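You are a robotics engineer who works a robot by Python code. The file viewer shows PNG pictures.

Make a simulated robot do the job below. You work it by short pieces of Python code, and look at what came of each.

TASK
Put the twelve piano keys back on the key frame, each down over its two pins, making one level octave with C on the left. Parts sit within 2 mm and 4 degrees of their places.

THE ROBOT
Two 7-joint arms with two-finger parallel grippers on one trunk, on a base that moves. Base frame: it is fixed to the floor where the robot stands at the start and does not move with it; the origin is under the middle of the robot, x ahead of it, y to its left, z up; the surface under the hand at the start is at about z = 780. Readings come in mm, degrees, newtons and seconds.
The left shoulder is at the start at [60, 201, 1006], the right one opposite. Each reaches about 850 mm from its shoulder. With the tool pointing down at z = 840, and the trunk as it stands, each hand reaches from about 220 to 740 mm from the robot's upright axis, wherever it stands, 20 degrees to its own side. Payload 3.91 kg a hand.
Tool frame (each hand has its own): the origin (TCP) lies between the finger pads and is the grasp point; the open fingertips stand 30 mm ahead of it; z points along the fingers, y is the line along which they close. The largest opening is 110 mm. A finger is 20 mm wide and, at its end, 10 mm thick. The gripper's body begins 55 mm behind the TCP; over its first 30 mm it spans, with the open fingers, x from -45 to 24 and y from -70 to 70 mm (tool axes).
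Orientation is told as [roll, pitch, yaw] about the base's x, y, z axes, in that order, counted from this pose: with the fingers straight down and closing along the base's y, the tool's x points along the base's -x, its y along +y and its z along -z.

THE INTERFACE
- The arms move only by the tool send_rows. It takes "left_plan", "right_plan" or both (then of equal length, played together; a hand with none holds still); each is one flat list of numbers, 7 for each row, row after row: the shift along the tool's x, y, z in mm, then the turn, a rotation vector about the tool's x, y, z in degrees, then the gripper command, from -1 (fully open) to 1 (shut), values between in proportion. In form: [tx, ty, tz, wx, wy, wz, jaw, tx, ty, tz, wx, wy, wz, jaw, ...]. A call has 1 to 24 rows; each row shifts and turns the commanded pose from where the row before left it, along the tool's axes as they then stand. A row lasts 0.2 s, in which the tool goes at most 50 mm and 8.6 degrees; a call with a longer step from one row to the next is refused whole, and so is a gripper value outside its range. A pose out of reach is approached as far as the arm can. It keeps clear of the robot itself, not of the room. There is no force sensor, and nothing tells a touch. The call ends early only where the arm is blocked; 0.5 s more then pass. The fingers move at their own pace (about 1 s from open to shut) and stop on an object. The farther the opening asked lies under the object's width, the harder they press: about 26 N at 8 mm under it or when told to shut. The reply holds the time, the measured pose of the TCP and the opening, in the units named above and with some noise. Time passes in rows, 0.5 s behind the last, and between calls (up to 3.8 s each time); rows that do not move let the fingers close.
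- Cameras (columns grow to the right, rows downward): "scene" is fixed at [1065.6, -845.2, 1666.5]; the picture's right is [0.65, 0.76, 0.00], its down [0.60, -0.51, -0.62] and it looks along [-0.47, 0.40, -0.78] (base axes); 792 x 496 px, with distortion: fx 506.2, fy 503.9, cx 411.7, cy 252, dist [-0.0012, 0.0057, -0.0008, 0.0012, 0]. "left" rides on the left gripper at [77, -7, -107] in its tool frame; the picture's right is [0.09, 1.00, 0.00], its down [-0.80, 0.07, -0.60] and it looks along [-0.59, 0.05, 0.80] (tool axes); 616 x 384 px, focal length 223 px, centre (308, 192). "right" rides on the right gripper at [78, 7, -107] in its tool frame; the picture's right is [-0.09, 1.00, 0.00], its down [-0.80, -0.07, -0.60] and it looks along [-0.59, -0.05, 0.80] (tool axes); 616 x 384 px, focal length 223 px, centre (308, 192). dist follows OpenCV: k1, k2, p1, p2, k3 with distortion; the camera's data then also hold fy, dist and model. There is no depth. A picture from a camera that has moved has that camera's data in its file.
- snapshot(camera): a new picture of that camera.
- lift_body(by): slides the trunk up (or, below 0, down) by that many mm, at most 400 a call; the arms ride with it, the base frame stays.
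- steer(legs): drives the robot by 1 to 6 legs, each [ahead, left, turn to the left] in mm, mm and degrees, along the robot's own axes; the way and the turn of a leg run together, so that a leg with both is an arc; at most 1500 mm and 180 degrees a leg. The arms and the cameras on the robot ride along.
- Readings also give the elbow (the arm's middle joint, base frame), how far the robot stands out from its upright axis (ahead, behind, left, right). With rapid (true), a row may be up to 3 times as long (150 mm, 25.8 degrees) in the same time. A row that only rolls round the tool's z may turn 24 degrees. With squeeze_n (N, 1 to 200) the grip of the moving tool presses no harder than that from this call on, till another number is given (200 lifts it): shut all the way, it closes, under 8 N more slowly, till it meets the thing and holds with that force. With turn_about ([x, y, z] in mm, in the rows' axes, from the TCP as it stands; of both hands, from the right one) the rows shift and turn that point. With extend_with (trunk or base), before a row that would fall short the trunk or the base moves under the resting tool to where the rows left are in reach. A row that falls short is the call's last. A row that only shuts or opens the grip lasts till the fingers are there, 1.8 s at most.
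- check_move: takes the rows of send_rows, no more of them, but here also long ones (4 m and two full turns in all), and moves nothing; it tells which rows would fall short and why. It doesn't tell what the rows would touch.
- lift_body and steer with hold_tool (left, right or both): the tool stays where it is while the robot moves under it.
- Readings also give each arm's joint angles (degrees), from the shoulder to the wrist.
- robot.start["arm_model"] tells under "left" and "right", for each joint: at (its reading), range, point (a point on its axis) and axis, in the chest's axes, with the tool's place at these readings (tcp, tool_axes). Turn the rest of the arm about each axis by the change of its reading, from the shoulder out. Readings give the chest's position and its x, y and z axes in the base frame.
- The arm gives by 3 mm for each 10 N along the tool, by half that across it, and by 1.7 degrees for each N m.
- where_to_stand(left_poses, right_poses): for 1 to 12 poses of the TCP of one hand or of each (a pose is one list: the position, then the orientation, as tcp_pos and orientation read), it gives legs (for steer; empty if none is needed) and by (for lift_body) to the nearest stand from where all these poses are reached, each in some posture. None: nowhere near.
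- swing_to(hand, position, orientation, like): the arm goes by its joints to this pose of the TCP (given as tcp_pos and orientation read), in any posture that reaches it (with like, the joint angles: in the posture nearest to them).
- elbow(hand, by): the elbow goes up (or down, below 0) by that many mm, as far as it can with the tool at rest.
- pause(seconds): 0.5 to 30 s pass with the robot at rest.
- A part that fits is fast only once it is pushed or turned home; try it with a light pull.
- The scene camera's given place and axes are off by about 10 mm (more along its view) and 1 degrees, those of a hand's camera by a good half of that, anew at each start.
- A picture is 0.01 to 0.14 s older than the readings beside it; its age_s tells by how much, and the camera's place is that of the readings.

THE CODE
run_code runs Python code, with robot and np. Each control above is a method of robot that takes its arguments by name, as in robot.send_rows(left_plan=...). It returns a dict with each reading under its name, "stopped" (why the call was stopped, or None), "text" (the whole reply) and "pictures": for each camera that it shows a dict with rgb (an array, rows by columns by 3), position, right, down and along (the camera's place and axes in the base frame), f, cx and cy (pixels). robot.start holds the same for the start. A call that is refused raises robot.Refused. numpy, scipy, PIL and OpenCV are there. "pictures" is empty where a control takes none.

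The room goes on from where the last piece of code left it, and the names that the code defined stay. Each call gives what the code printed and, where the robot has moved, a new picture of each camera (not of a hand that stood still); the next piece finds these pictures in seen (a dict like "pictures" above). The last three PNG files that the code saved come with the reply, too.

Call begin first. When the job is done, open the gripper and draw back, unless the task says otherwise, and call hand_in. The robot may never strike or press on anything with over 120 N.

Request:
begin()

```text
The code runs in /workdir/runs/start0.
time_s: 0.0
left_tcp_pos: [445.7, -36.4, 1095.7]
left_orientation: [0.1, 0.1, 0.0]
left_gripper_width: 110.0
left_joint angles: [-43.1, 36.2, -5.0, 68.4, -12.6, 88.3, 40.5]
left_elbow: [205.4, 165.4, 1308.9]
right_tcp_pos: [332.2, -393.0, 1101.7]
right_orientation: [0.1, 0.1, 0.0]
right_gripper_width: 109.9
right_joint angles: [15.9, -5.2, 0.3, 92.9, -19.3, 86.9, -15.4]
right_elbow: [31.9, -309.8, 1324.5]
trunk travel left (down, up): [-450.0, 140.0]
robot x, y, heading: [-3.3, -1.7, 0.2]
stands out: [497.0, 287.0, 298.0, 463.0]
chest position: [1.7, -1.0, 1006.5]
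chest axes: [[1.0, 0.0, -0.0014], [0.0, 1.0, 0.001], [0.0014, -0.001, 1.0]]
at 0 s; pictures: scene, right, left
```

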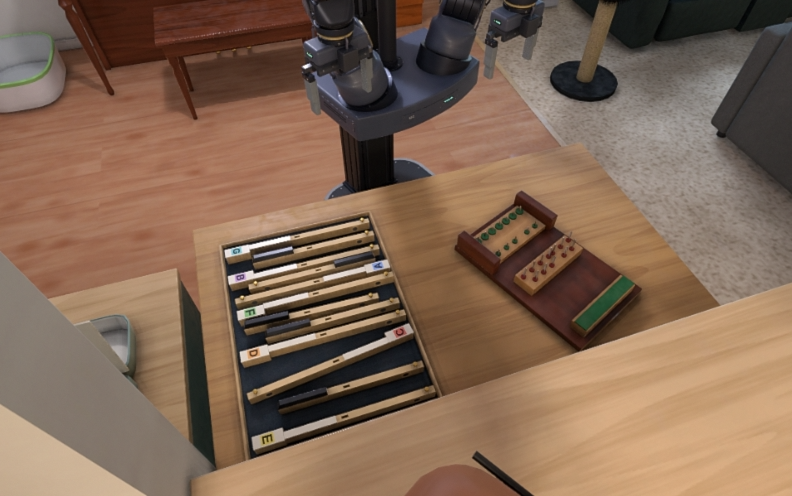

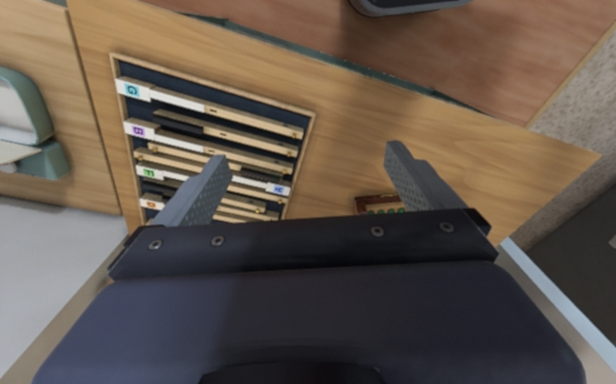

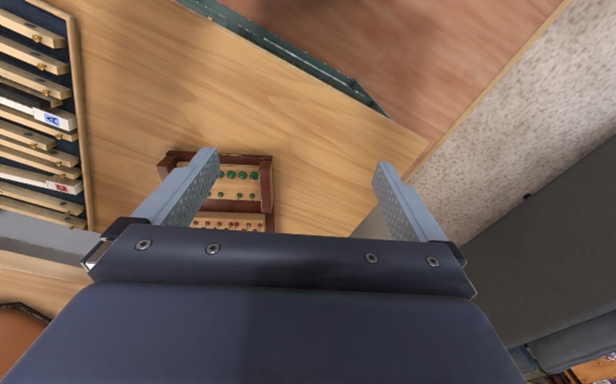

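```python
import cv2, json
from PIL import Image
s=robot.start
print(s.keys())
print(s['text'])
for k,p in s['pictures'].items():
    print(k,{a:(b if a!='rgb' else b.shape) for a,b in p.items()})
print(json.dumps(s['arm_model'],default=lambda x:x.tolist()))
def crop(p,box,sc,name):
    im=p['rgb'] if isinstance(p,dict) else p
    x0,y0,x1,y1=box
    c=cv2.resize(im[y0:y1,x0:x1],None,fx=sc,fy=sc,interpolation=cv2.INTER_CUBIC)
    Image.fromarray(c).save(name)
crop(s['pictures']['scene'],(200,190,460,470),4,'a.png')
crop(s['pictures']['scene'],(440,170,660,360),5,'b.png')
```

```text
dict_keys(['stopped', 'text', 'time_s', 'left_tcp_pos', 'left_orientation', 'left_gripper_width', 'left_joint angles', 'left_elbow', 'right_tcp_pos', 'right_orientation', 'right_gripper_width', 'right_joint angles', 'right_elbow', 'trunk travel left (down, up)', 'robot x, y, heading', 'stands out', 'chest position', 'chest axes', 'pictures', 'arm_model'])
time_s: 0.0
left_tcp_pos: [445.7, -36.4, 1095.7]
left_orientation: [0.1, 0.1, 0.0]
left_gripper_width: 110.0
left_joint angles: [-43.1, 36.2, -5.0, 68.4, -12.6, 88.3, 40.5]
left_elbow: [205.4, 165.4, 1308.9]
right_tcp_pos: [332.2, -393.0, 1101.7]
right_orientation: [0.1, 0.1, 0.0]
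right_gripper_width: 109.9
right_joint angles: [15.9, -5.2, 0.3, 92.9, -19.3, 86.9, -15.4]
right_elbow: [31.9, -309.8, 1324.5]
trunk travel left (down, up): [-450.0, 140.0]
robot x, y, heading: [-3.3, -1.7, 0.2]
stands out: [497.0, 287.0, 298.0, 463.0]
chest position: [1.7, -1.0, 1006.5]
chest axes: [[1.0, 0.0, -0.0014], [0.0, 1.0, 0.001], [0.0014, -0.001, 1.0]]
scene {'position': array([1065.6, -845.2, 1666.5]), 'right': array([0.646 , 0.7633, 0.    ]), 'down': array([ 0.5988, -0.5067, -0.6202]), 'along': array([-0.4735,  0.4007, -0.7844]), 'f': 506.2, 'cx': 411.7, 'cy': 252.0, 'fy': 503.9, 'dist': array([-0.0012,  0.0057, -0.0008,  0.0012,  0.    ]), 'model': 'radial', 'age_s': 0.109, 'rgb': (496, 792, 3)}
right {'position': array([ 255.5, -386.2, 1209.4]), 'right': array([ 8.800e-02,  9.961e-01, -2.000e-04]), 'down': array([ 0.8022, -0.0707,  0.5929]), 'along': array([ 0.5905, -0.0523, -0.8053]), 'f': 223.4, 'cx': 308.0, 'cy': 192.0, 'age_s': 0.122, 'rgb': (384, 616, 3)}
left {'position': array([ 368.6,  -41.8, 1201. ]), 'right': array([-8.780e-02,  9.961e-01,  6.000e-04]), 'down': array([0.8018, 0.0702, 0.5934]), 'along': array([ 0.5912,  0.0525, -0.8049]), 'f': 223.4, 'cx': 308.0, 'cy': 192.0, 'age_s': 0.123, 'rgb': (384, 616, 3)}
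{"left": {"at": [-43.1, 36.15, -5.0, 68.43, -12.59, 88.33, 40.51], "range": [[-129.0, 129.0], [-84.0, 118.0], [-147.0, 147.0], [2.0, 152.0], [-164.0, 164.0], [-115.0, 115.0], [-172.0, 172.0]], "point": [[58.8, 147.0, -151.0], [58.6, 202.4, 0.1], [102.2, 192.1, 91.1], [203.8, 168.3, 303.4], [279.7, 103.5, 300.7], [441.0, -34.3, 295.0], [441.1, -34.4, 225.0]], "axis": [[-0.0013, 0.3438, 0.9391], [0.6836, 0.6857, -0.2501], [-0.4296, 0.1009, -0.8974], [0.6295, 0.7459, -0.2175], [-0.7601, 0.6493, 0.0271], [0.6496, 0.7603, 0.0005], [-0.0018, 0.001, 1.0]], "slides": [false, false, false, false, false, false, false], "tcp": [441.3, -34.5, 90.0], "tool_axes": [[-1.0, -0.0001, -0.0018], [-0.0001, 1.0, -0.001], [0.0018, -0.001, -1.0]]}, "right": {"at": [15.91, -5.25, 0.34, 92.94, -19.26, 86.88, -15.43], "range": [[-129.0, 129.0], [-84.0, 118.0], [-147.0, 147.0], [2.0, 152.0], [-164.0, 164.0], [-115.0, 115.0], [-172.0, 172.0]], "point": [[58.8, -145.4, -150.7], [58.6, -200.4, 0.5], [49.6, -232.6, 96.2], [28.5, -307.6, 319.6], [124.6, -334.1, 314.4], [328.8, -390.5, 303.2], [328.9, -390.6, 233.2]], "axis": [[0.0013, 0.342, -0.9397], [0.2738, 0.9037, 0.3293], [-0.0892, -0.317, 0.9442], [0.268, 0.9054, 0.3293], [0.9626, -0.2658, -0.0526], [0.2662, 0.9639, -0.0002], [0.0017, -0.0006, -1.0]], "slides": [false, false, false, false, false, false, false], "tcp": [329.2, -390.6, 98.2], "tool_axes": [[-1.0, 0.0001, -0.0017], [0.0001, 1.0, -0.0006], [0.0017, -0.0006, -1.0]]}}
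at 0 s; pictures: a.png, b.png
```

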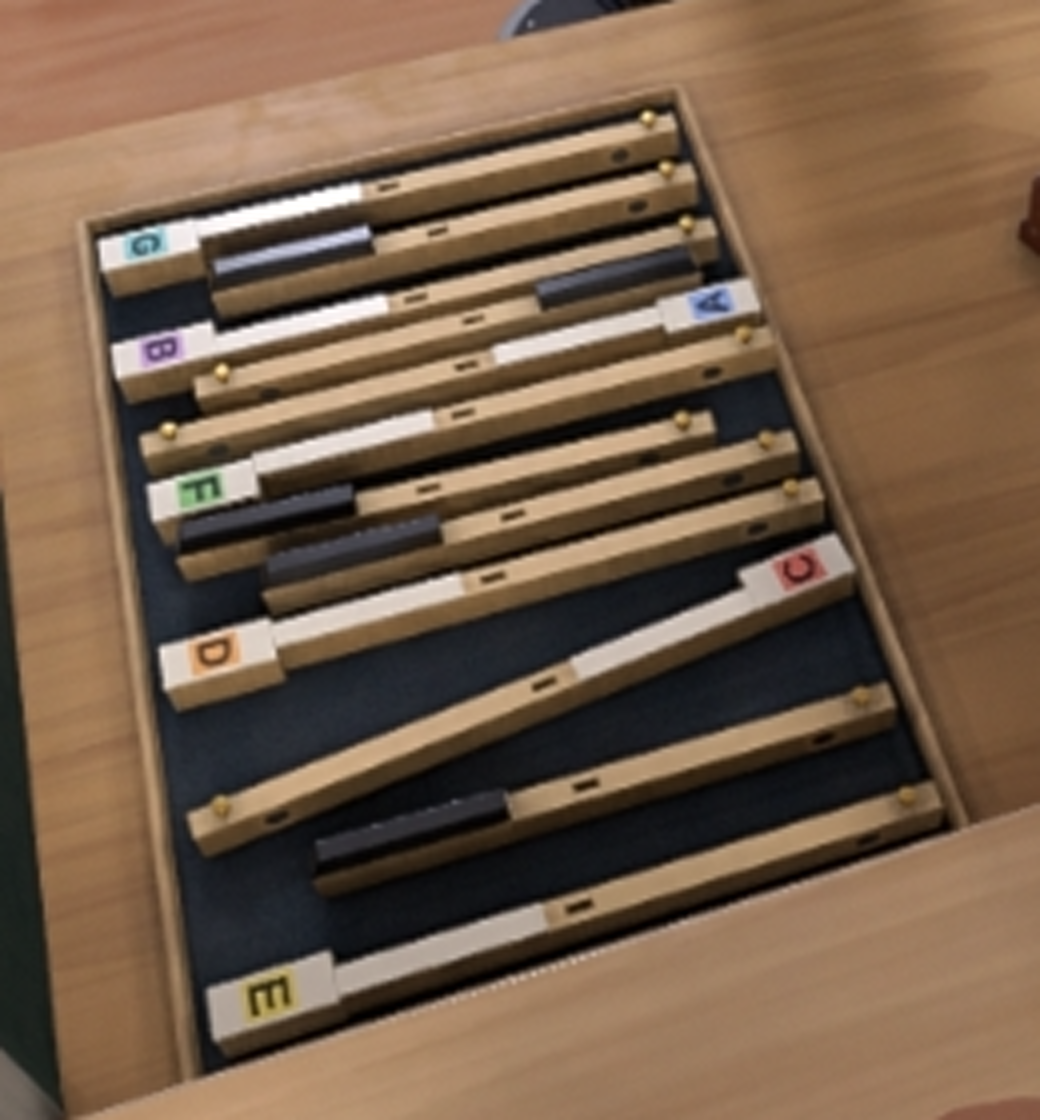

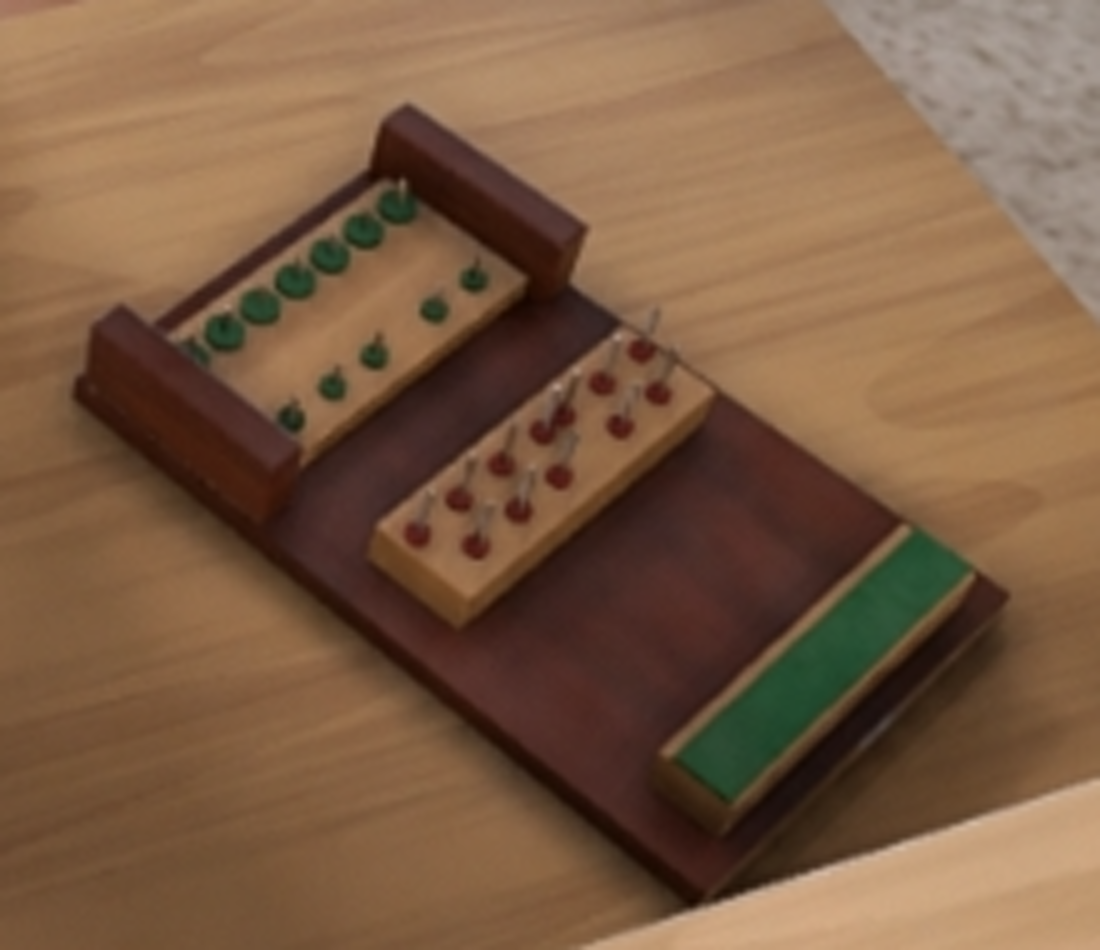

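```python
from scipy.spatial.transform import Rotation as Rot
np.set_printoptions(precision=1,suppress=True,linewidth=160)
def ray(p,u,v):
    fy=p.get('fy',p['f'])
    if 'dist' in p:
        K=np.array([[p['f'],0,p['cx']],[0,fy,p['cy']],[0,0,1]])
        x,y=cv2.undistortPoints(np.array([[[u,v]]],float),K,np.array(p['dist']))[0,0]
    else:
        x=(u-p['cx'])/p['f'];y=(v-p['cy'])/fy
    d=np.array(p['along'])+x*np.array(p['right'])+y*np.array(p['down'])
    return d/np.linalg.norm(d)
def bp(p,u,v,z):
    d=ray(p,u,v);o=np.array(p['position'],float)
    return o+d*(z-o[2])/d[2]
def proj(p,P):
    P=np.atleast_2d(np.array(P,float))-np.array(p['position'])
    z=P@np.array(p['along']);x=P@np.array(p['right'])/z;y=P@np.array(p['down'])/z
    if 'dist' in p:
        k1,k2,p1,p2,k3=p['dist'];r2=x*x+y*y
        rad=1+k1*r2+k2*r2*r2+k3*r2**3
        x,y=x*rad+2*p1*x*y+p2*(r2+2*x*x),y*rad+p1*(r2+2*y*y)+2*p2*x*y
    return np.stack([p['cx']+p['f']*x,p['cy']+p.get('fy',p['f'])*y],-1)
def tri(obs):
    A=np.zeros((3,3));b=np.zeros(3)
    for p,u,v in obs:
        d=ray(p,u,v);M=np.eye(3)-np.outer(d,d);A+=M;b+=M@np.array(p['position'])
    return np.linalg.solve(A,b)
sc=s['pictures']['scene']
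for n,(u,v) in dict(tabNL=(580,143),tabNR=(192,229),tabFL=(720,305),tabFR=(217,470),trayA=(220,245),trayB=(370,212),trayC=(441,397),trayD=(248,460),
   frR0=(455,248),frL0=(520,197),frL1=(642,289),frR1=(581,350)).items():
    print(n,bp(sc,u,v,780))
def ortho(p,x0,x1,y0,y1,z,res=1.0):
    # picture up = +x , picture left = +y
    xs=np.arange(x1,x0,-res);ys=np.arange(y1,y0,-res)
    Y,X=np.meshgrid(ys,xs)
    uv=proj(p,np.stack([X.ravel(),Y.ravel(),np.full(X.size,z)],-1)).reshape(X.shape+(2,)).astype(np.float32)
    return cv2.remap(p['rgb'],uv[...,0],uv[...,1],cv2.INTER_CUBIC)
Image.fromarray(ortho(sc,100,1000,-900,300,800,1)).save('a.png')
L=s['pictures']['left'];R=s['pictures']['right']
crop(L,(0,0,616,384),2,'b.png');crop(R,(0,0,616,384),2,'c.png')
```

```text
tabNL [536.3 195.3 780. ]
tabNR [ 149.3 -737.4  780. ]
tabFL [1046.9    1.   780. ]
tabFR [ 675.9 -940.5  780. ]
trayA [ 235.2 -710.1  780. ]
trayB [ 373.1 -389.4  780. ]
trayC [ 822.8 -570.   780. ]
trayD [ 694.9 -893.1  780. ]
frR0 [ 584.5 -310.7  780. ]
frL0 [570.  -79.5 780. ]
frL1 [920.3 -86.7 780. ]
frR1 [ 927.3 -299.4  780. ]
at 0 s; pictures: a.png, b.png, c.png
```

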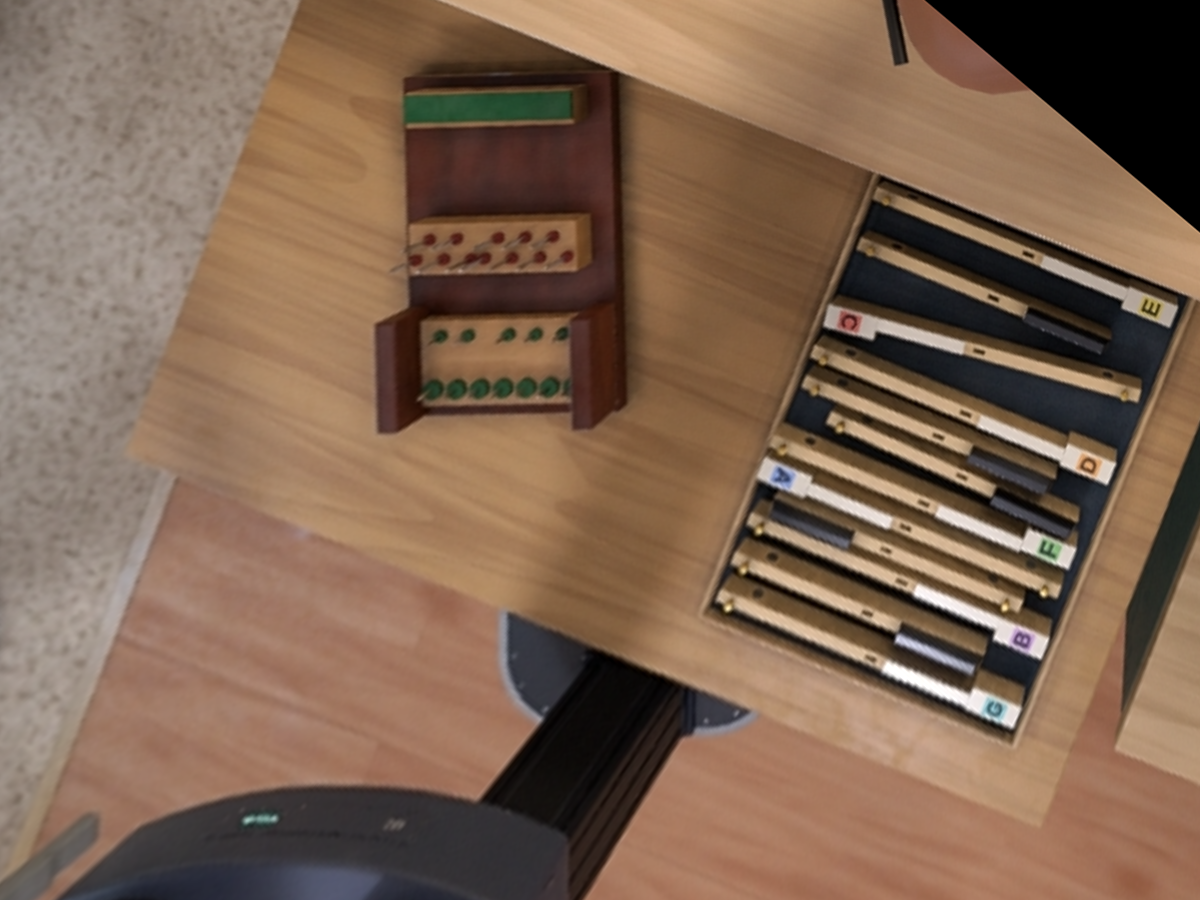

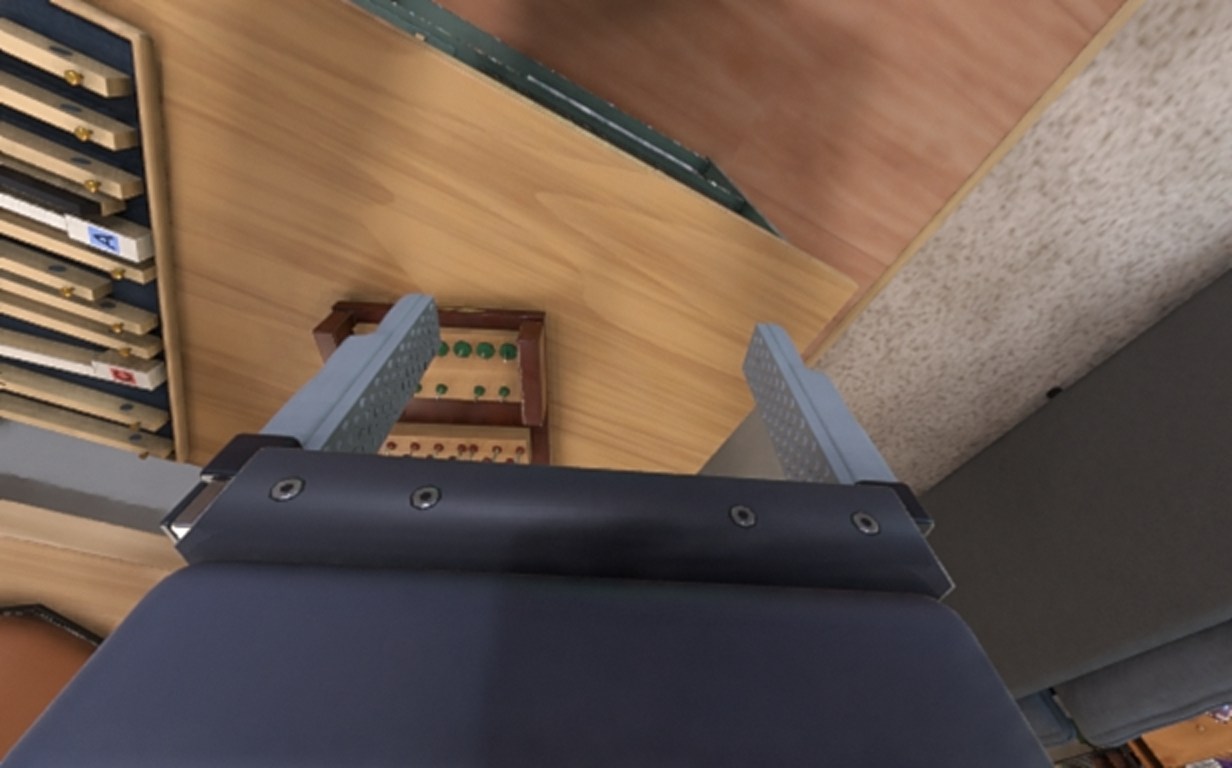

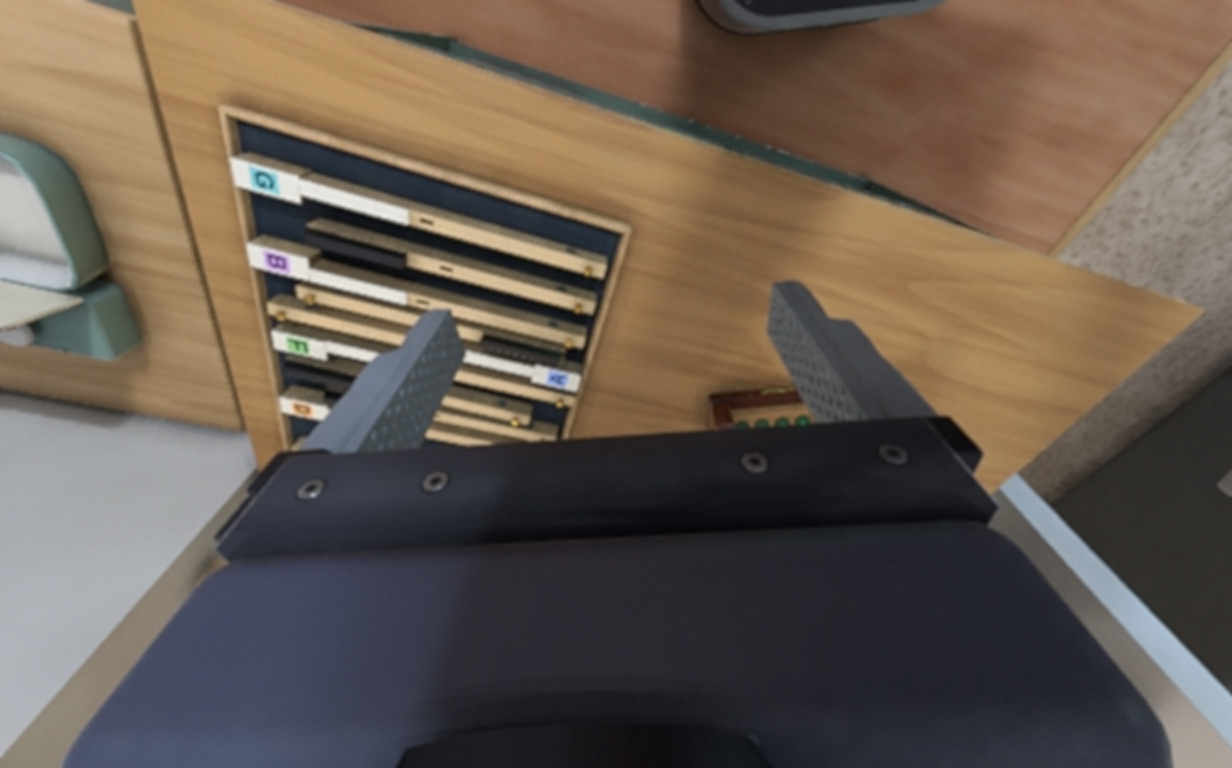

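```python
R0=np.diag([-1.,1,-1])
def o2R(o): return Rot.from_euler('xyz',o,degrees=True).as_matrix()@R0
def R2o(R): return Rot.from_matrix(R@R0).as_euler('xyz',degrees=True)
ST={'last':robot.start,'jaw':{'left':-1.,'right':-1.}}
def upd(r):
    if 'left_tcp_pos' in r: ST['last']=r
    return r
def pose(h,r=None):
    r=r or ST['last']
    return np.array(r[h+'_tcp_pos'],float),o2R(r[h+'_orientation'])
def jawv(w): return float(np.clip(1-2*w/110.,-1,1))
def mkrows(p0,Ra,p1,Rb,jaw,step=40,astep=7,n=None):
    rv=Rot.from_matrix(Ra.T@Rb).as_rotvec()
    if n is None: n=int(max(1,np.ceil(np.linalg.norm(p1-p0)/step),np.ceil(np.degrees(np.linalg.norm(rv))/astep)))
    rows=[];Rc=Ra
    for i in range(n):
        d=Rc.T@((p1-p0)/n)
        rows.append(list(d)+list(np.degrees(rv)/n)+[jaw])
        Rc=Rc@Rot.from_rotvec(rv/n).as_matrix()
    return rows
def flat(rows): return [float(x) for r in rows for x in r]
def show(r=None):
    r=r or ST['last']
    for h in('left','right'):
        print(h,r[h+'_tcp_pos'],r[h+'_orientation'],'w',r[h+'_gripper_width'],'q',r[h+'_joint angles'],'el',r[h+'_elbow'])
    print('base',r['robot x, y, heading'],'chest',r['chest position'],'out',r['stands out'],'t',r['time_s'],'stopped',r['stopped'])
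def send(h,rows,**kw):
    r=None
    for i in range(0,len(rows),24):
        r=upd(robot.send_rows(**{h+'_plan':flat(rows[i:i+24])},**kw))
        if r['stopped']: print('STOPPED',r['stopped']);break
    return r
def move(h,p,o=None,w=None,step=40,astep=7,**kw):
    p0,Ra=pose(h)
    Rb=Ra if o is None else (o if np.shape(o)==(3,3) else o2R(o))
    if w is not None: ST['jaw'][h]=jawv(w)
    return send(h,mkrows(p0,Ra,np.array(p,float),Rb,ST['jaw'][h],step,astep),**kw)
def check(h,p,o):
    p0,Ra=pose(h)
    Rb=o if np.shape(o)==(3,3) else o2R(o)
    rows=mkrows(p0,Ra,np.array(p,float),Rb,ST['jaw'][h],80,15)
    return robot.check_move(**{h+'_plan':flat(rows)})['text']
for P in ([745,-730,835,0,0,67],[320,-560,835,0,0,67],[720,-190,850,0,0,0]):
    try:
        r=robot.where_to_stand(right_poses=[P]);print(P,r['text'])
    except Exception as e: print(e)
try:
    r=robot.where_to_stand(right_poses=[[745,-730,835,0,0,67],[320,-560,835,0,0,67],[720,-190,850,0,0,0]]);print(r['text'])
except Exception as e: print(e)
for z in(0,100,200,300):
    print(z,bp(R,370,16,z),bp(R,465,3,z),bp(R,352,3,z))
```

```text
[745, -730, 835, 0, 0, 67] legs: None
by: None
[320, -560, 835, 0, 0, 67] legs: []
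by: 0.0
[720, -190, 850, 0, 0, 0] legs: [[150.0, 75.0, 0.0]]
by: 0.0
legs: None
by: None
0 [ 239.3 -120.2    0. ] [231.1 268.5   0. ] [ 189.9 -197.7    0. ]
100 [ 240.6 -142.2  100. ] [233.2 214.4 100. ] [ 195.4 -213.3  100. ]
200 [ 242.  -164.2  200. ] [235.2 160.2 200. ] [ 200.8 -228.9  200. ]
300 [ 243.3 -186.2  300. ] [237.2 106.1 300. ] [ 206.2 -244.5  300. ]
at 0 s; pictures: scene
```

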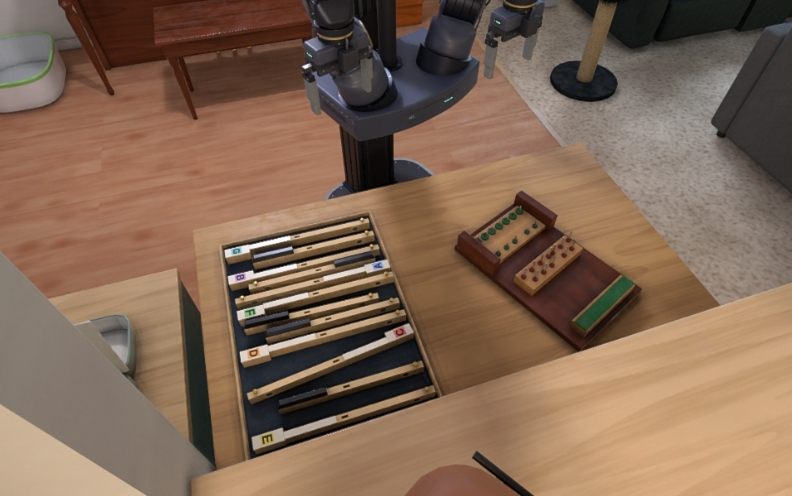

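```python
def move2(pl,ol,pr,orr,step=40,astep=7,wl=None,wr=None):
    a,Ra=pose('left');b,Rb=pose('right')
    if wl is not None: ST['jaw']['left']=jawv(wl)
    if wr is not None: ST['jaw']['right']=jawv(wr)
    Rl=ol if np.shape(ol)==(3,3) else o2R(ol);Rr=orr if np.shape(orr)==(3,3) else o2R(orr)
    pl=np.array(pl,float);pr=np.array(pr,float)
    n=max(len(mkrows(a,Ra,pl,Rl,0,step,astep)),len(mkrows(b,Rb,pr,Rr,0,step,astep)))
    l=mkrows(a,Ra,pl,Rl,ST['jaw']['left'],n=n);r_=mkrows(b,Rb,pr,Rr,ST['jaw']['right'],n=n)
    for i in range(0,n,24):
        r=upd(robot.send_rows(left_plan=flat(l[i:i+24]),right_plan=flat(r_[i:i+24])))
        if r['stopped']: print('STOPPED',r['stopped']);break
    return r
print(check('left',[520,-30,1090],[0,-45,-22]));print(check('right',[420,-430,1090],[0,-45,-22]))
r=move2([520,-30,1090],[0,-45,-22],[420,-430,1090],[0,-45,-22])
show();print(r['pictures'].keys())
```

```text
every row is in reach
every row is in reach
left [517.2, -30.5, 1089.3] [0.0, -44.9, -21.7] w 110.0 q [-44.6, 23.6, -9.7, 96.5, -38.8, 31.7, 36.0] el [156.5, 214.2, 1331.2]
right [418.8, -428.1, 1091.2] [0.0, -45.2, -22.1] w 109.9 q [21.7, -12.0, 1.4, 112.1, -28.7, 28.8, 12.7] el [-5.2, -290.9, 1324.1]
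base [-3.3, -1.7, 0.2] chest [1.4, -0.7, 1006.5] out [568.0, 287.0, 298.0, 499.0] t 2.8 stopped None
dict_keys([])
at 3 s; pictures: scene, right, left
```

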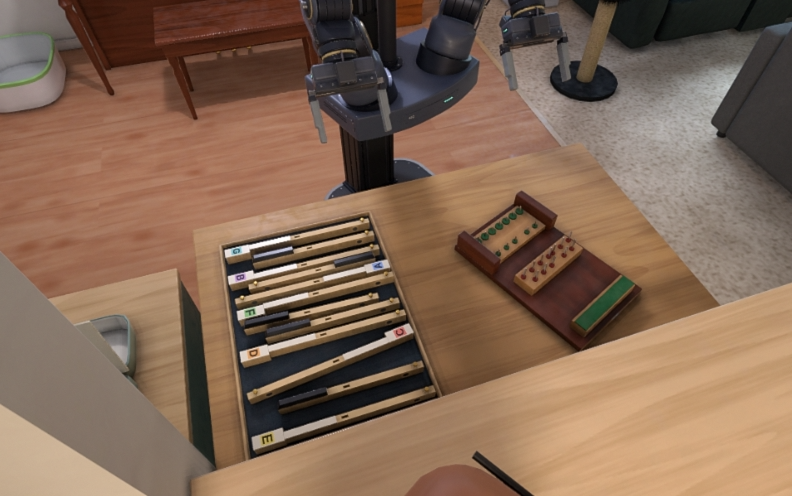

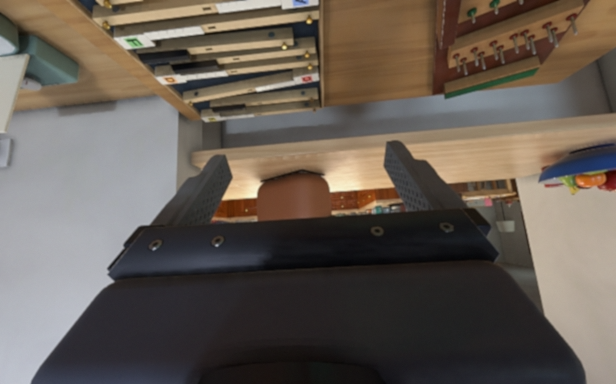

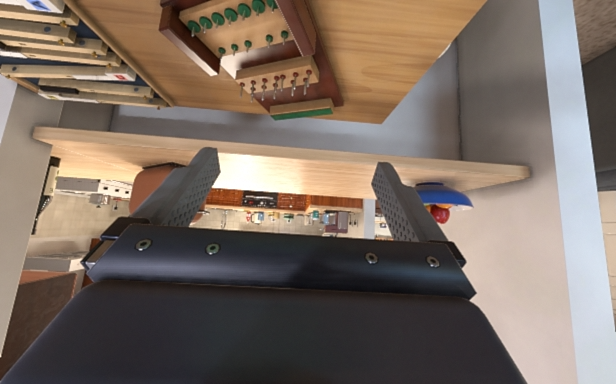

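```python
L1=seen['left'];R1=seen['right']
crop(L1,(0,0,616,250),2,'a.png');crop(R1,(0,0,616,250),2,'b.png')
print('sill corner',tri([(sc,191,480),(R1,192,158),(L1,33,135)]),tri([(R1,192,158),(L1,33,135)]))
print('table far left',bp(L1,383,123,780),'far right',bp(R1,200,122,780),bp(R1,440,95,780))
for z in(950,1000,1050): print(z,bp(sc,191,480,z),bp(sc,792,285,z))
```

```text
sill corner [ 727.7 -954.1  899.9] [ 720.6 -928.6  903.6]
table far left [1080.8   12.6  780. ] far right [ 749.8 -934.   780. ] [ 984.6 -271.8  780. ]
950 [ 739.9 -954.6  950. ] [1108.5  -30.1  950. ]
1000 [ 762.7 -946.9 1000. ] [1105.5  -87.  1000. ]
1050 [ 785.4 -939.3 1050. ] [1102.5 -143.9 1050. ]
at 3 s; pictures: a.png, b.png
```

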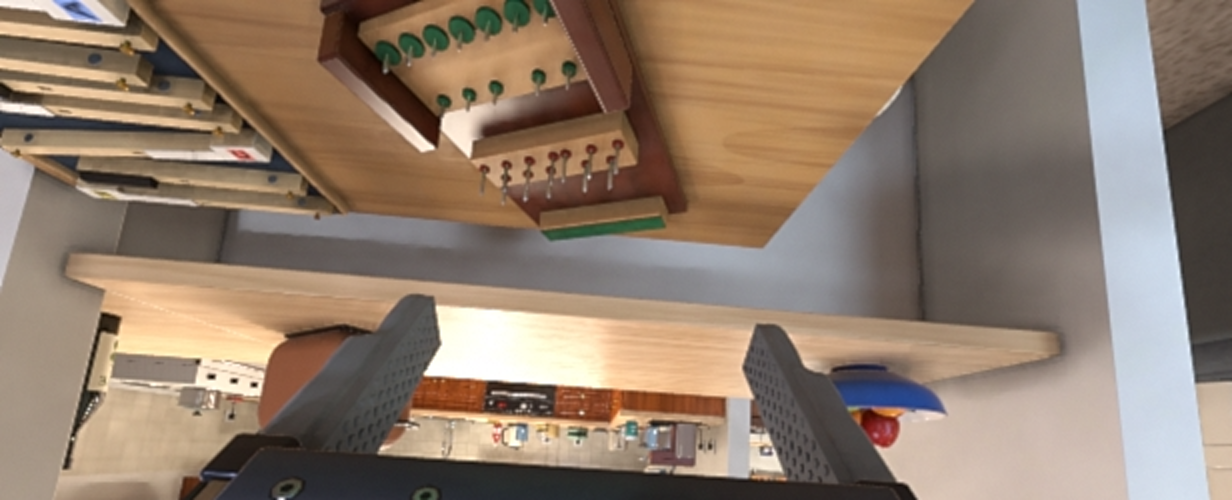

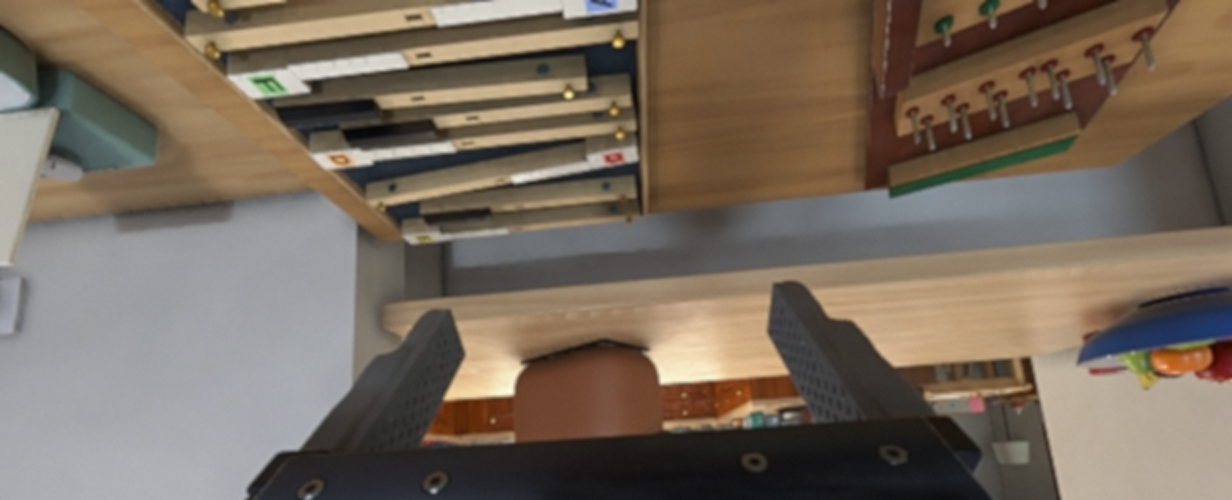

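```python
print(check('left',[400,120,1090],[0,25,0]));print(check('right',[300,-330,1090],[0,25,0]))
r=move2([400,120,1090],[0,25,0],[300,-330,1090],[0,25,0])
show()
for u in (780,820,860,900,930,960):
    v=-390
    P=[u*.924+v*.383,-u*.383+v*.924,835,0,0,67]
    print(u,robot.where_to_stand(right_poses=[P])['text'].replace('\n',' '))
```

```text
every row is in reach
every row is in reach
left [400.1, 120.3, 1090.7] [-0.5, 24.7, -0.4] w 110.0 q [-26.8, 27.0, -8.1, 76.8, -5.7, 106.2, 22.5] el [196.5, 242.0, 1313.4]
right [300.1, -330.3, 1089.2] [0.0, 25.1, 0.2] w 109.9 q [13.3, 2.9, 8.7, 94.5, -21.5, 106.5, -1.9] el [77.3, -321.4, 1319.4]
base [-3.3, -1.7, 0.2] chest [1.9, -0.5, 1006.5] out [546.0, 287.0, 308.0, 401.0] t 6.2 stopped None
780 legs: [[75.0, -150.0, 0.0]] by: 0.0
820 legs: [[0.0, -300.0, 0.0], [0.0, 0.0, 15.0]] by: 0.0
860 legs: [[0.0, -300.0, 0.0], [0.0, 0.0, 30.0]] by: 100.0
900 legs: [[0.0, -300.0, 0.0], [0.0, 0.0, 30.0]] by: 100.0
930 legs: [[-75.0, -525.0, 0.0], [0.0, 0.0, 60.0]] by: 0.0
960 legs: None by: None
at 6 s; pictures: scene, right, left
```

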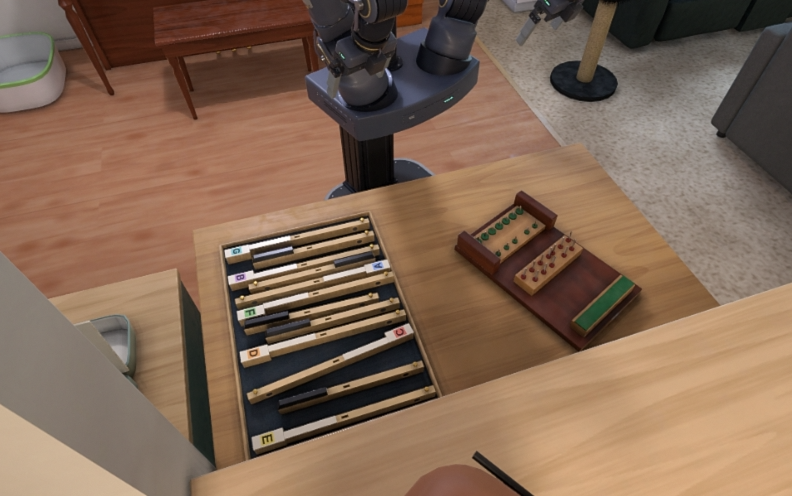

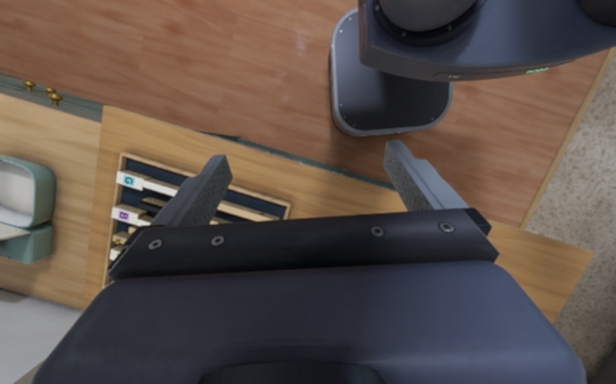

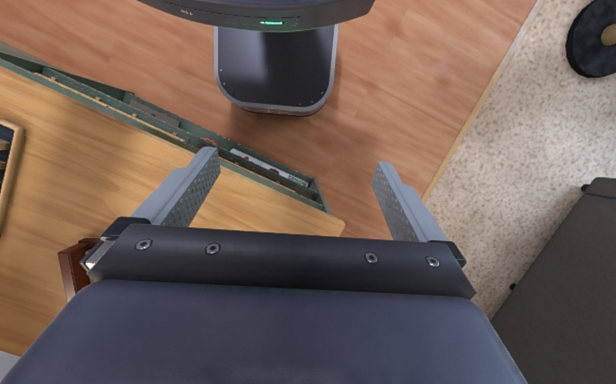

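```python
L2=seen['left'];R2=seen['right']
crop(L2,(0,0,400,260),3,'a.png');crop(R2,(0,0,616,280),2,'b.png')
TA=np.radians(-22.4)
U=np.array([np.cos(TA),np.sin(TA),0]);V=np.array([-np.sin(TA),np.cos(TA),0])
def uv_(P): return np.array([P@U,P@V,P[2]])
def xy_(u,v,z): return u*U+v*V+np.array([0,0,z])
print('table corner',tri([(sc,580,143),(L2,344,222),(R2,591,251),(L,430,143),(R,601,155)]))
print('table corner r',tri([(sc,192,229),(R2,103,106)]))
for z in(200,250,300):
    print(z,[bp(L2,u,v,z) for u,v in((217,60),(222,90),(245,107),(275,109),(305,109),(328,95),(336,60))])
    print(z,[bp(R2,u,v,z) for u,v in((335,40),(337,100),(345,122),(365,131),(400,129),(435,120),(449,100))])
```

```text
table corner [529.5 218.2 773.8]
table corner r [ 162.8 -734.3  783. ]
200 [array([  60.2, -250.4,  200. ]), array([ 173.7, -230.5,  200. ]), array([ 233.9, -133.6,  200. ]), array([231.8,  -5.6, 200. ]), array([221.6, 123.1, 200. ]), array([157.1, 217.2, 200. ]), array([ 18.6, 237.8, 200. ])]
200 [array([-143.1, -219.7,  200. ]), array([  87.8, -223.3,  200. ]), array([ 180.9, -193.2,  200. ]), array([ 225.6, -108.1,  200. ]), array([229. ,  42.4, 200. ]), array([203.3, 189.7, 200. ]), array([126.9, 244.5, 200. ])]
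250 [array([  75.7, -232.4,  250. ]), array([ 183.6, -213.5,  250. ]), array([ 240.8, -121.3,  250. ]), array([238.9,   0.4, 250. ]), array([229.2, 122.9, 250. ]), array([167.8, 212.3, 250. ]), array([ 36.1, 231.9, 250. ])]
250 [array([-122.5, -224.8,  250. ]), array([  97.1, -228.2,  250. ]), array([ 185.6, -199.6,  250. ]), array([ 228.1, -118.7,  250. ]), array([231.3,  24.4, 250. ]), array([206.9, 164.5, 250. ]), array([134.2, 216.6, 250. ])]
300 [array([  91.2, -214.3,  300. ]), array([ 193.5, -196.4,  300. ]), array([ 247.8, -108.9,  300. ]), array([246. ,   6.5, 300. ]), array([236.7, 122.6, 300. ]), array([178.6, 207.4, 300. ]), array([ 53.7, 226. , 300. ])]
300 [array([-102. , -229.9,  300. ]), array([ 106.3, -233.1,  300. ]), array([ 190.2, -206.1,  300. ]), array([ 230.6, -129.3,  300. ]), array([233.7,   6.4, 300. ]), array([210.5, 139.3, 300. ]), array([141.6, 188.7, 300. ])]
at 6 s; pictures: a.png, b.png
```

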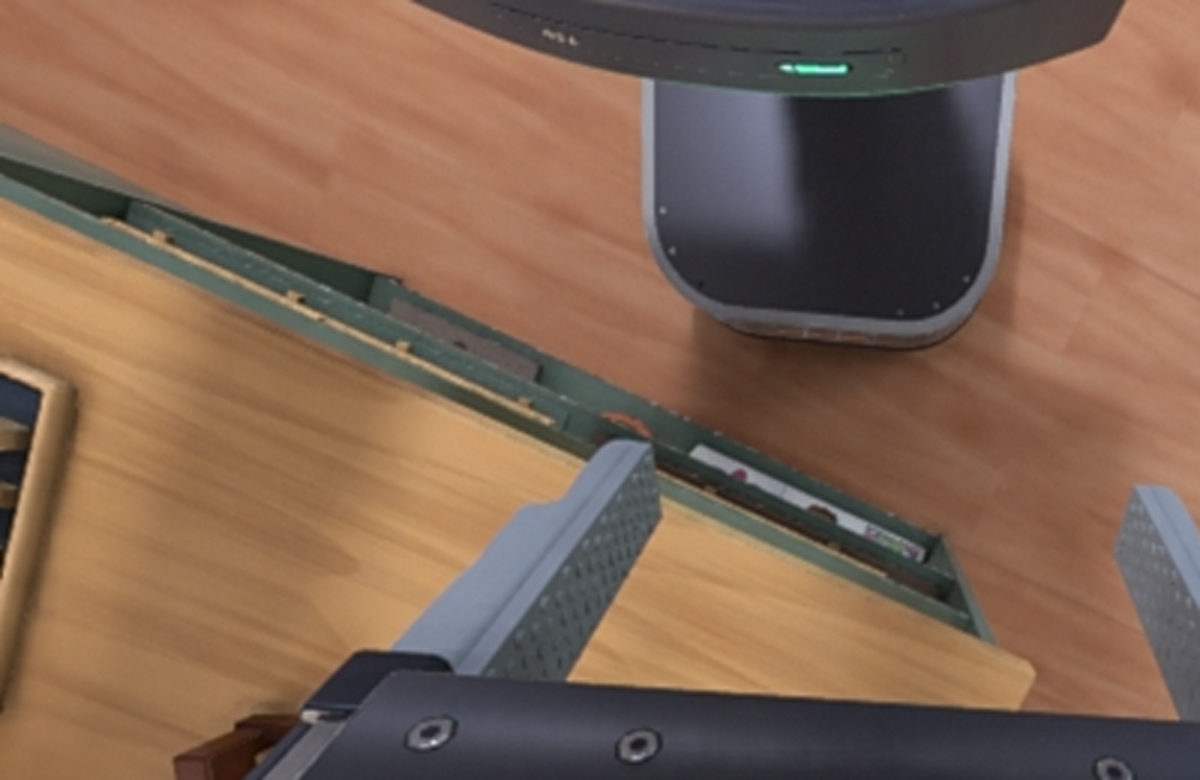

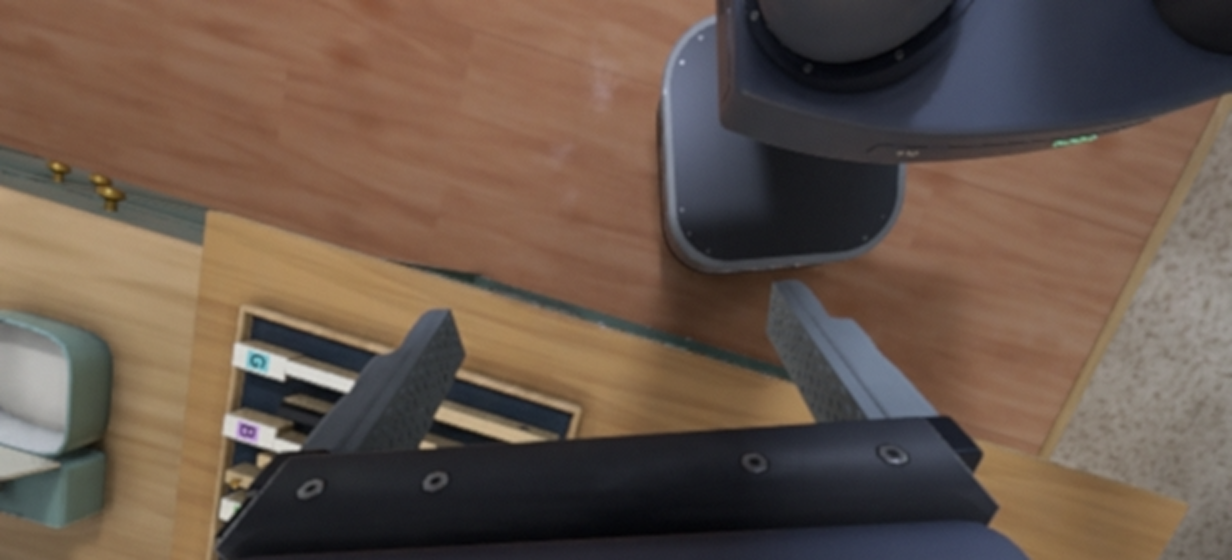

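```python
for p in [bp(L2,133,93,0),bp(L2,313,179,0),bp(L2,133,93,60),bp(L2,313,179,60),bp(R2,238,137,0)]: print(uv_(p))
r=move2([420,120,1090],[0,0,0],[340,-330,1090],[0,0,0])
r=upd(robot.steer(legs=[[0,-165,0],[0,0,23]]));show()
```

```text
[ 451.  -611.6    0. ]
[436.8 390.5   0. ]
[ 443.7 -569.1   60. ]
[430.2 383.7  60. ]
[ 461.4 -611.1    0. ]
left [337.8, 117.4, 1088.2] [-0.1, 0.2, 23.5] w 110.0 q [-31.8, 17.0, -7.8, 87.9, -15.9, 84.0, 26.8] el [27.3, 131.8, 1325.7]
right [442.2, -328.9, 1091.4] [-0.1, 0.2, 23.8] w 109.9 q [13.3, -5.6, 8.1, 99.1, -19.3, 85.0, -3.8] el [147.5, -435.6, 1323.5]
base [-2.4, -163.5, 23.7] chest [1.5, -163.7, 1006.8] out [472.0, 287.0, 334.0, 400.0] t 10.5 stopped None
at 11 s; pictures: scene, right, left
```

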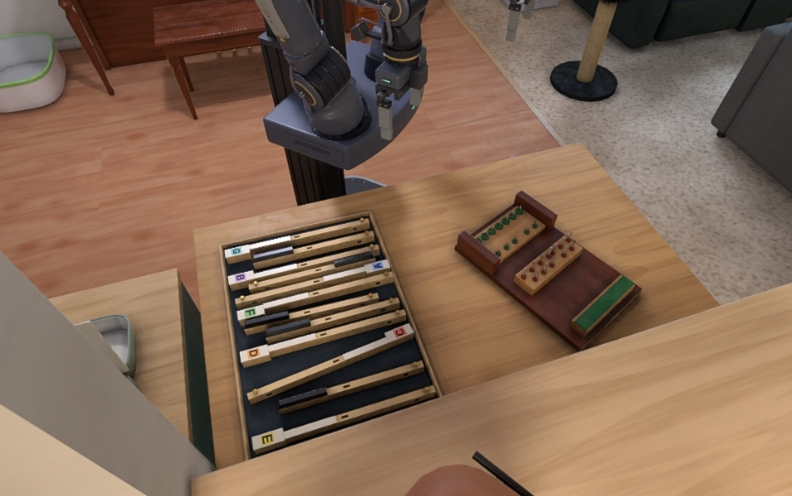

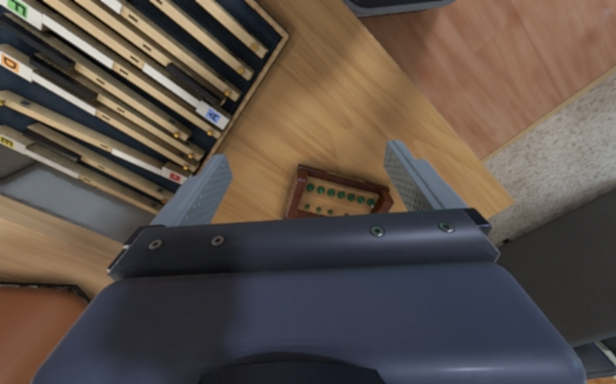

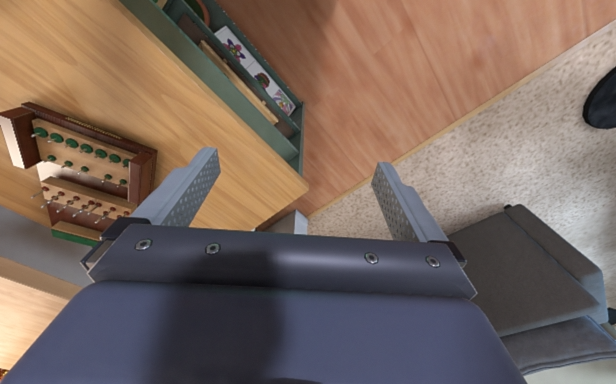

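```python
r=upd(robot.steer(legs=[[40,-39,0]]));show()
print(check('right',[700,-195,960],[0,0,0]))
r=move('right',[700,-195,960],[0,0,0]);show()
```

```text
left [391.1, 97.4, 1089.1] [0.0, 0.3, 23.5] w 110.0 q [-31.8, 17.1, -7.8, 87.8, -16.0, 84.0, 26.8] el [83.0, 117.7, 1326.0]
right [496.3, -348.6, 1090.7] [0.0, 0.2, 23.8] w 109.9 q [13.3, -5.5, 8.0, 99.1, -19.3, 84.9, -3.9] el [199.0, -453.1, 1324.4]
base [55.3, -179.7, 23.8] chest [56.5, -183.4, 1006.5] out [473.0, 287.0, 333.0, 401.0] t 11.8 stopped None
every row is in reach
left [390.1, 95.5, 1087.9] [0.0, 0.3, 23.5] w 110.0 q [-31.9, 16.9, -7.8, 88.0, -16.0, 84.0, 27.0] el [79.6, 119.2, 1327.8]
right [701.0, -193.7, 961.3] [0.2, 0.0, 0.3] w 109.9 q [4.2, 41.5, 6.0, 63.1, -24.5, 76.7, 29.7] el [436.0, -346.2, 1238.9]
base [55.2, -179.7, 23.8] chest [55.6, -183.4, 1005.8] out [636.0, 287.0, 334.0, 371.0] t 14.5 stopped None
at 15 s; pictures: scene, right, left
```

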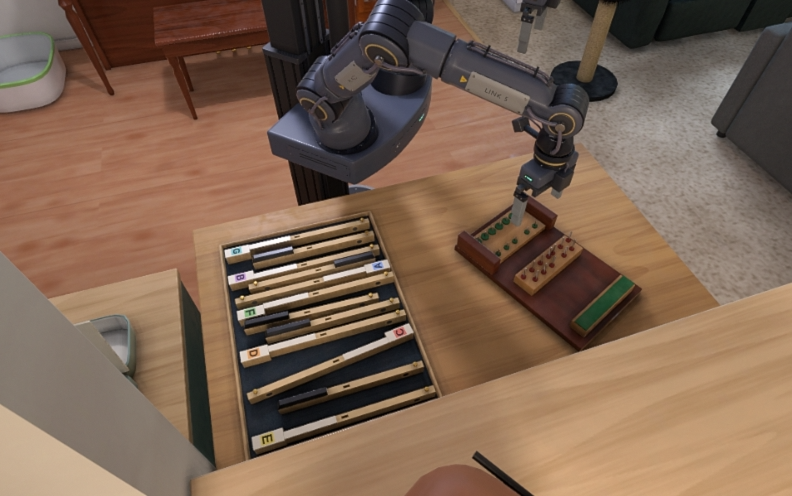

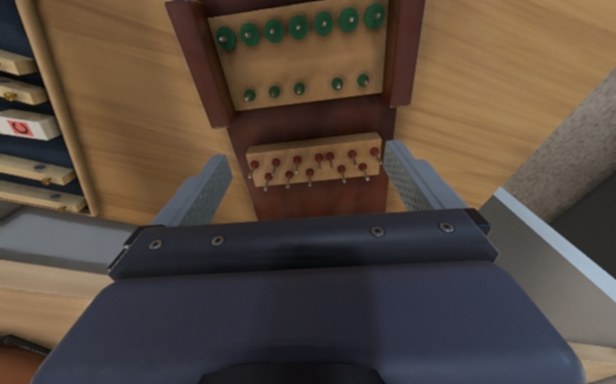

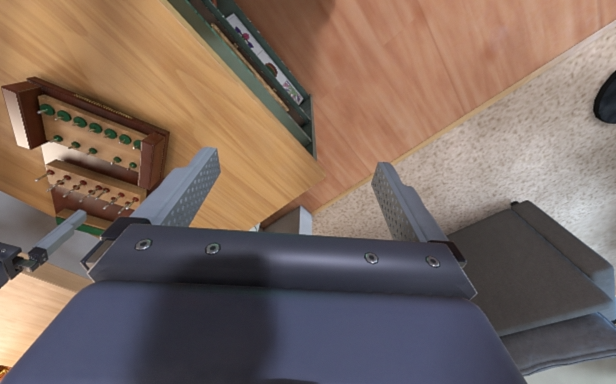

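```python
np.set_printoptions(precision=2,suppress=True,linewidth=170)
ims=[]
for i in range(8):
    r=robot.snapshot(camera='right')
    if i==0: print(r.keys(),r['text'])
    p=r['pictures']['right'];ims.append(p['rgb'].astype(float))
    print(r.get('time_s'),r.get('right_tcp_pos'),r.get('right_orientation'),p['position'],np.round(np.array(p['along'])*100,2),r.get('right_joint angles'))
ims=np.array(ims);print('pix std',ims.std(0).mean())
crop(ims[0].astype(np.uint8),(190,0,420,210),5,'a.png')
crop(ims.mean(0).astype(np.uint8),(190,0,420,210),5,'b.png')
```

```text
dict_keys(['stopped', 'text', 'taken', 'pictures']) taken
None None None [ 624.1 -187.6 1068.5] [ 59.18  -4.8  -80.46] None
None None None [ 624.1 -187.6 1068.5] [ 59.18  -4.8  -80.46] None
None None None [ 624.1 -187.6 1068.5] [ 59.18  -4.8  -80.46] None
None None None [ 624.1 -187.6 1068.5] [ 59.18  -4.8  -80.46] None
None None None [ 624.1 -187.6 1068.5] [ 59.18  -4.8  -80.46] None
None None None [ 624.1 -187.6 1068.5] [ 59.18  -4.8  -80.46] None
None None None [ 624.1 -187.6 1068.5] [ 59.18  -4.8  -80.46] None
None None None [ 624.1 -187.6 1068.5] [ 59.18  -4.8  -80.46] None
pix std 3.5770670360117114
at 15 s; pictures: a.png, b.png
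```

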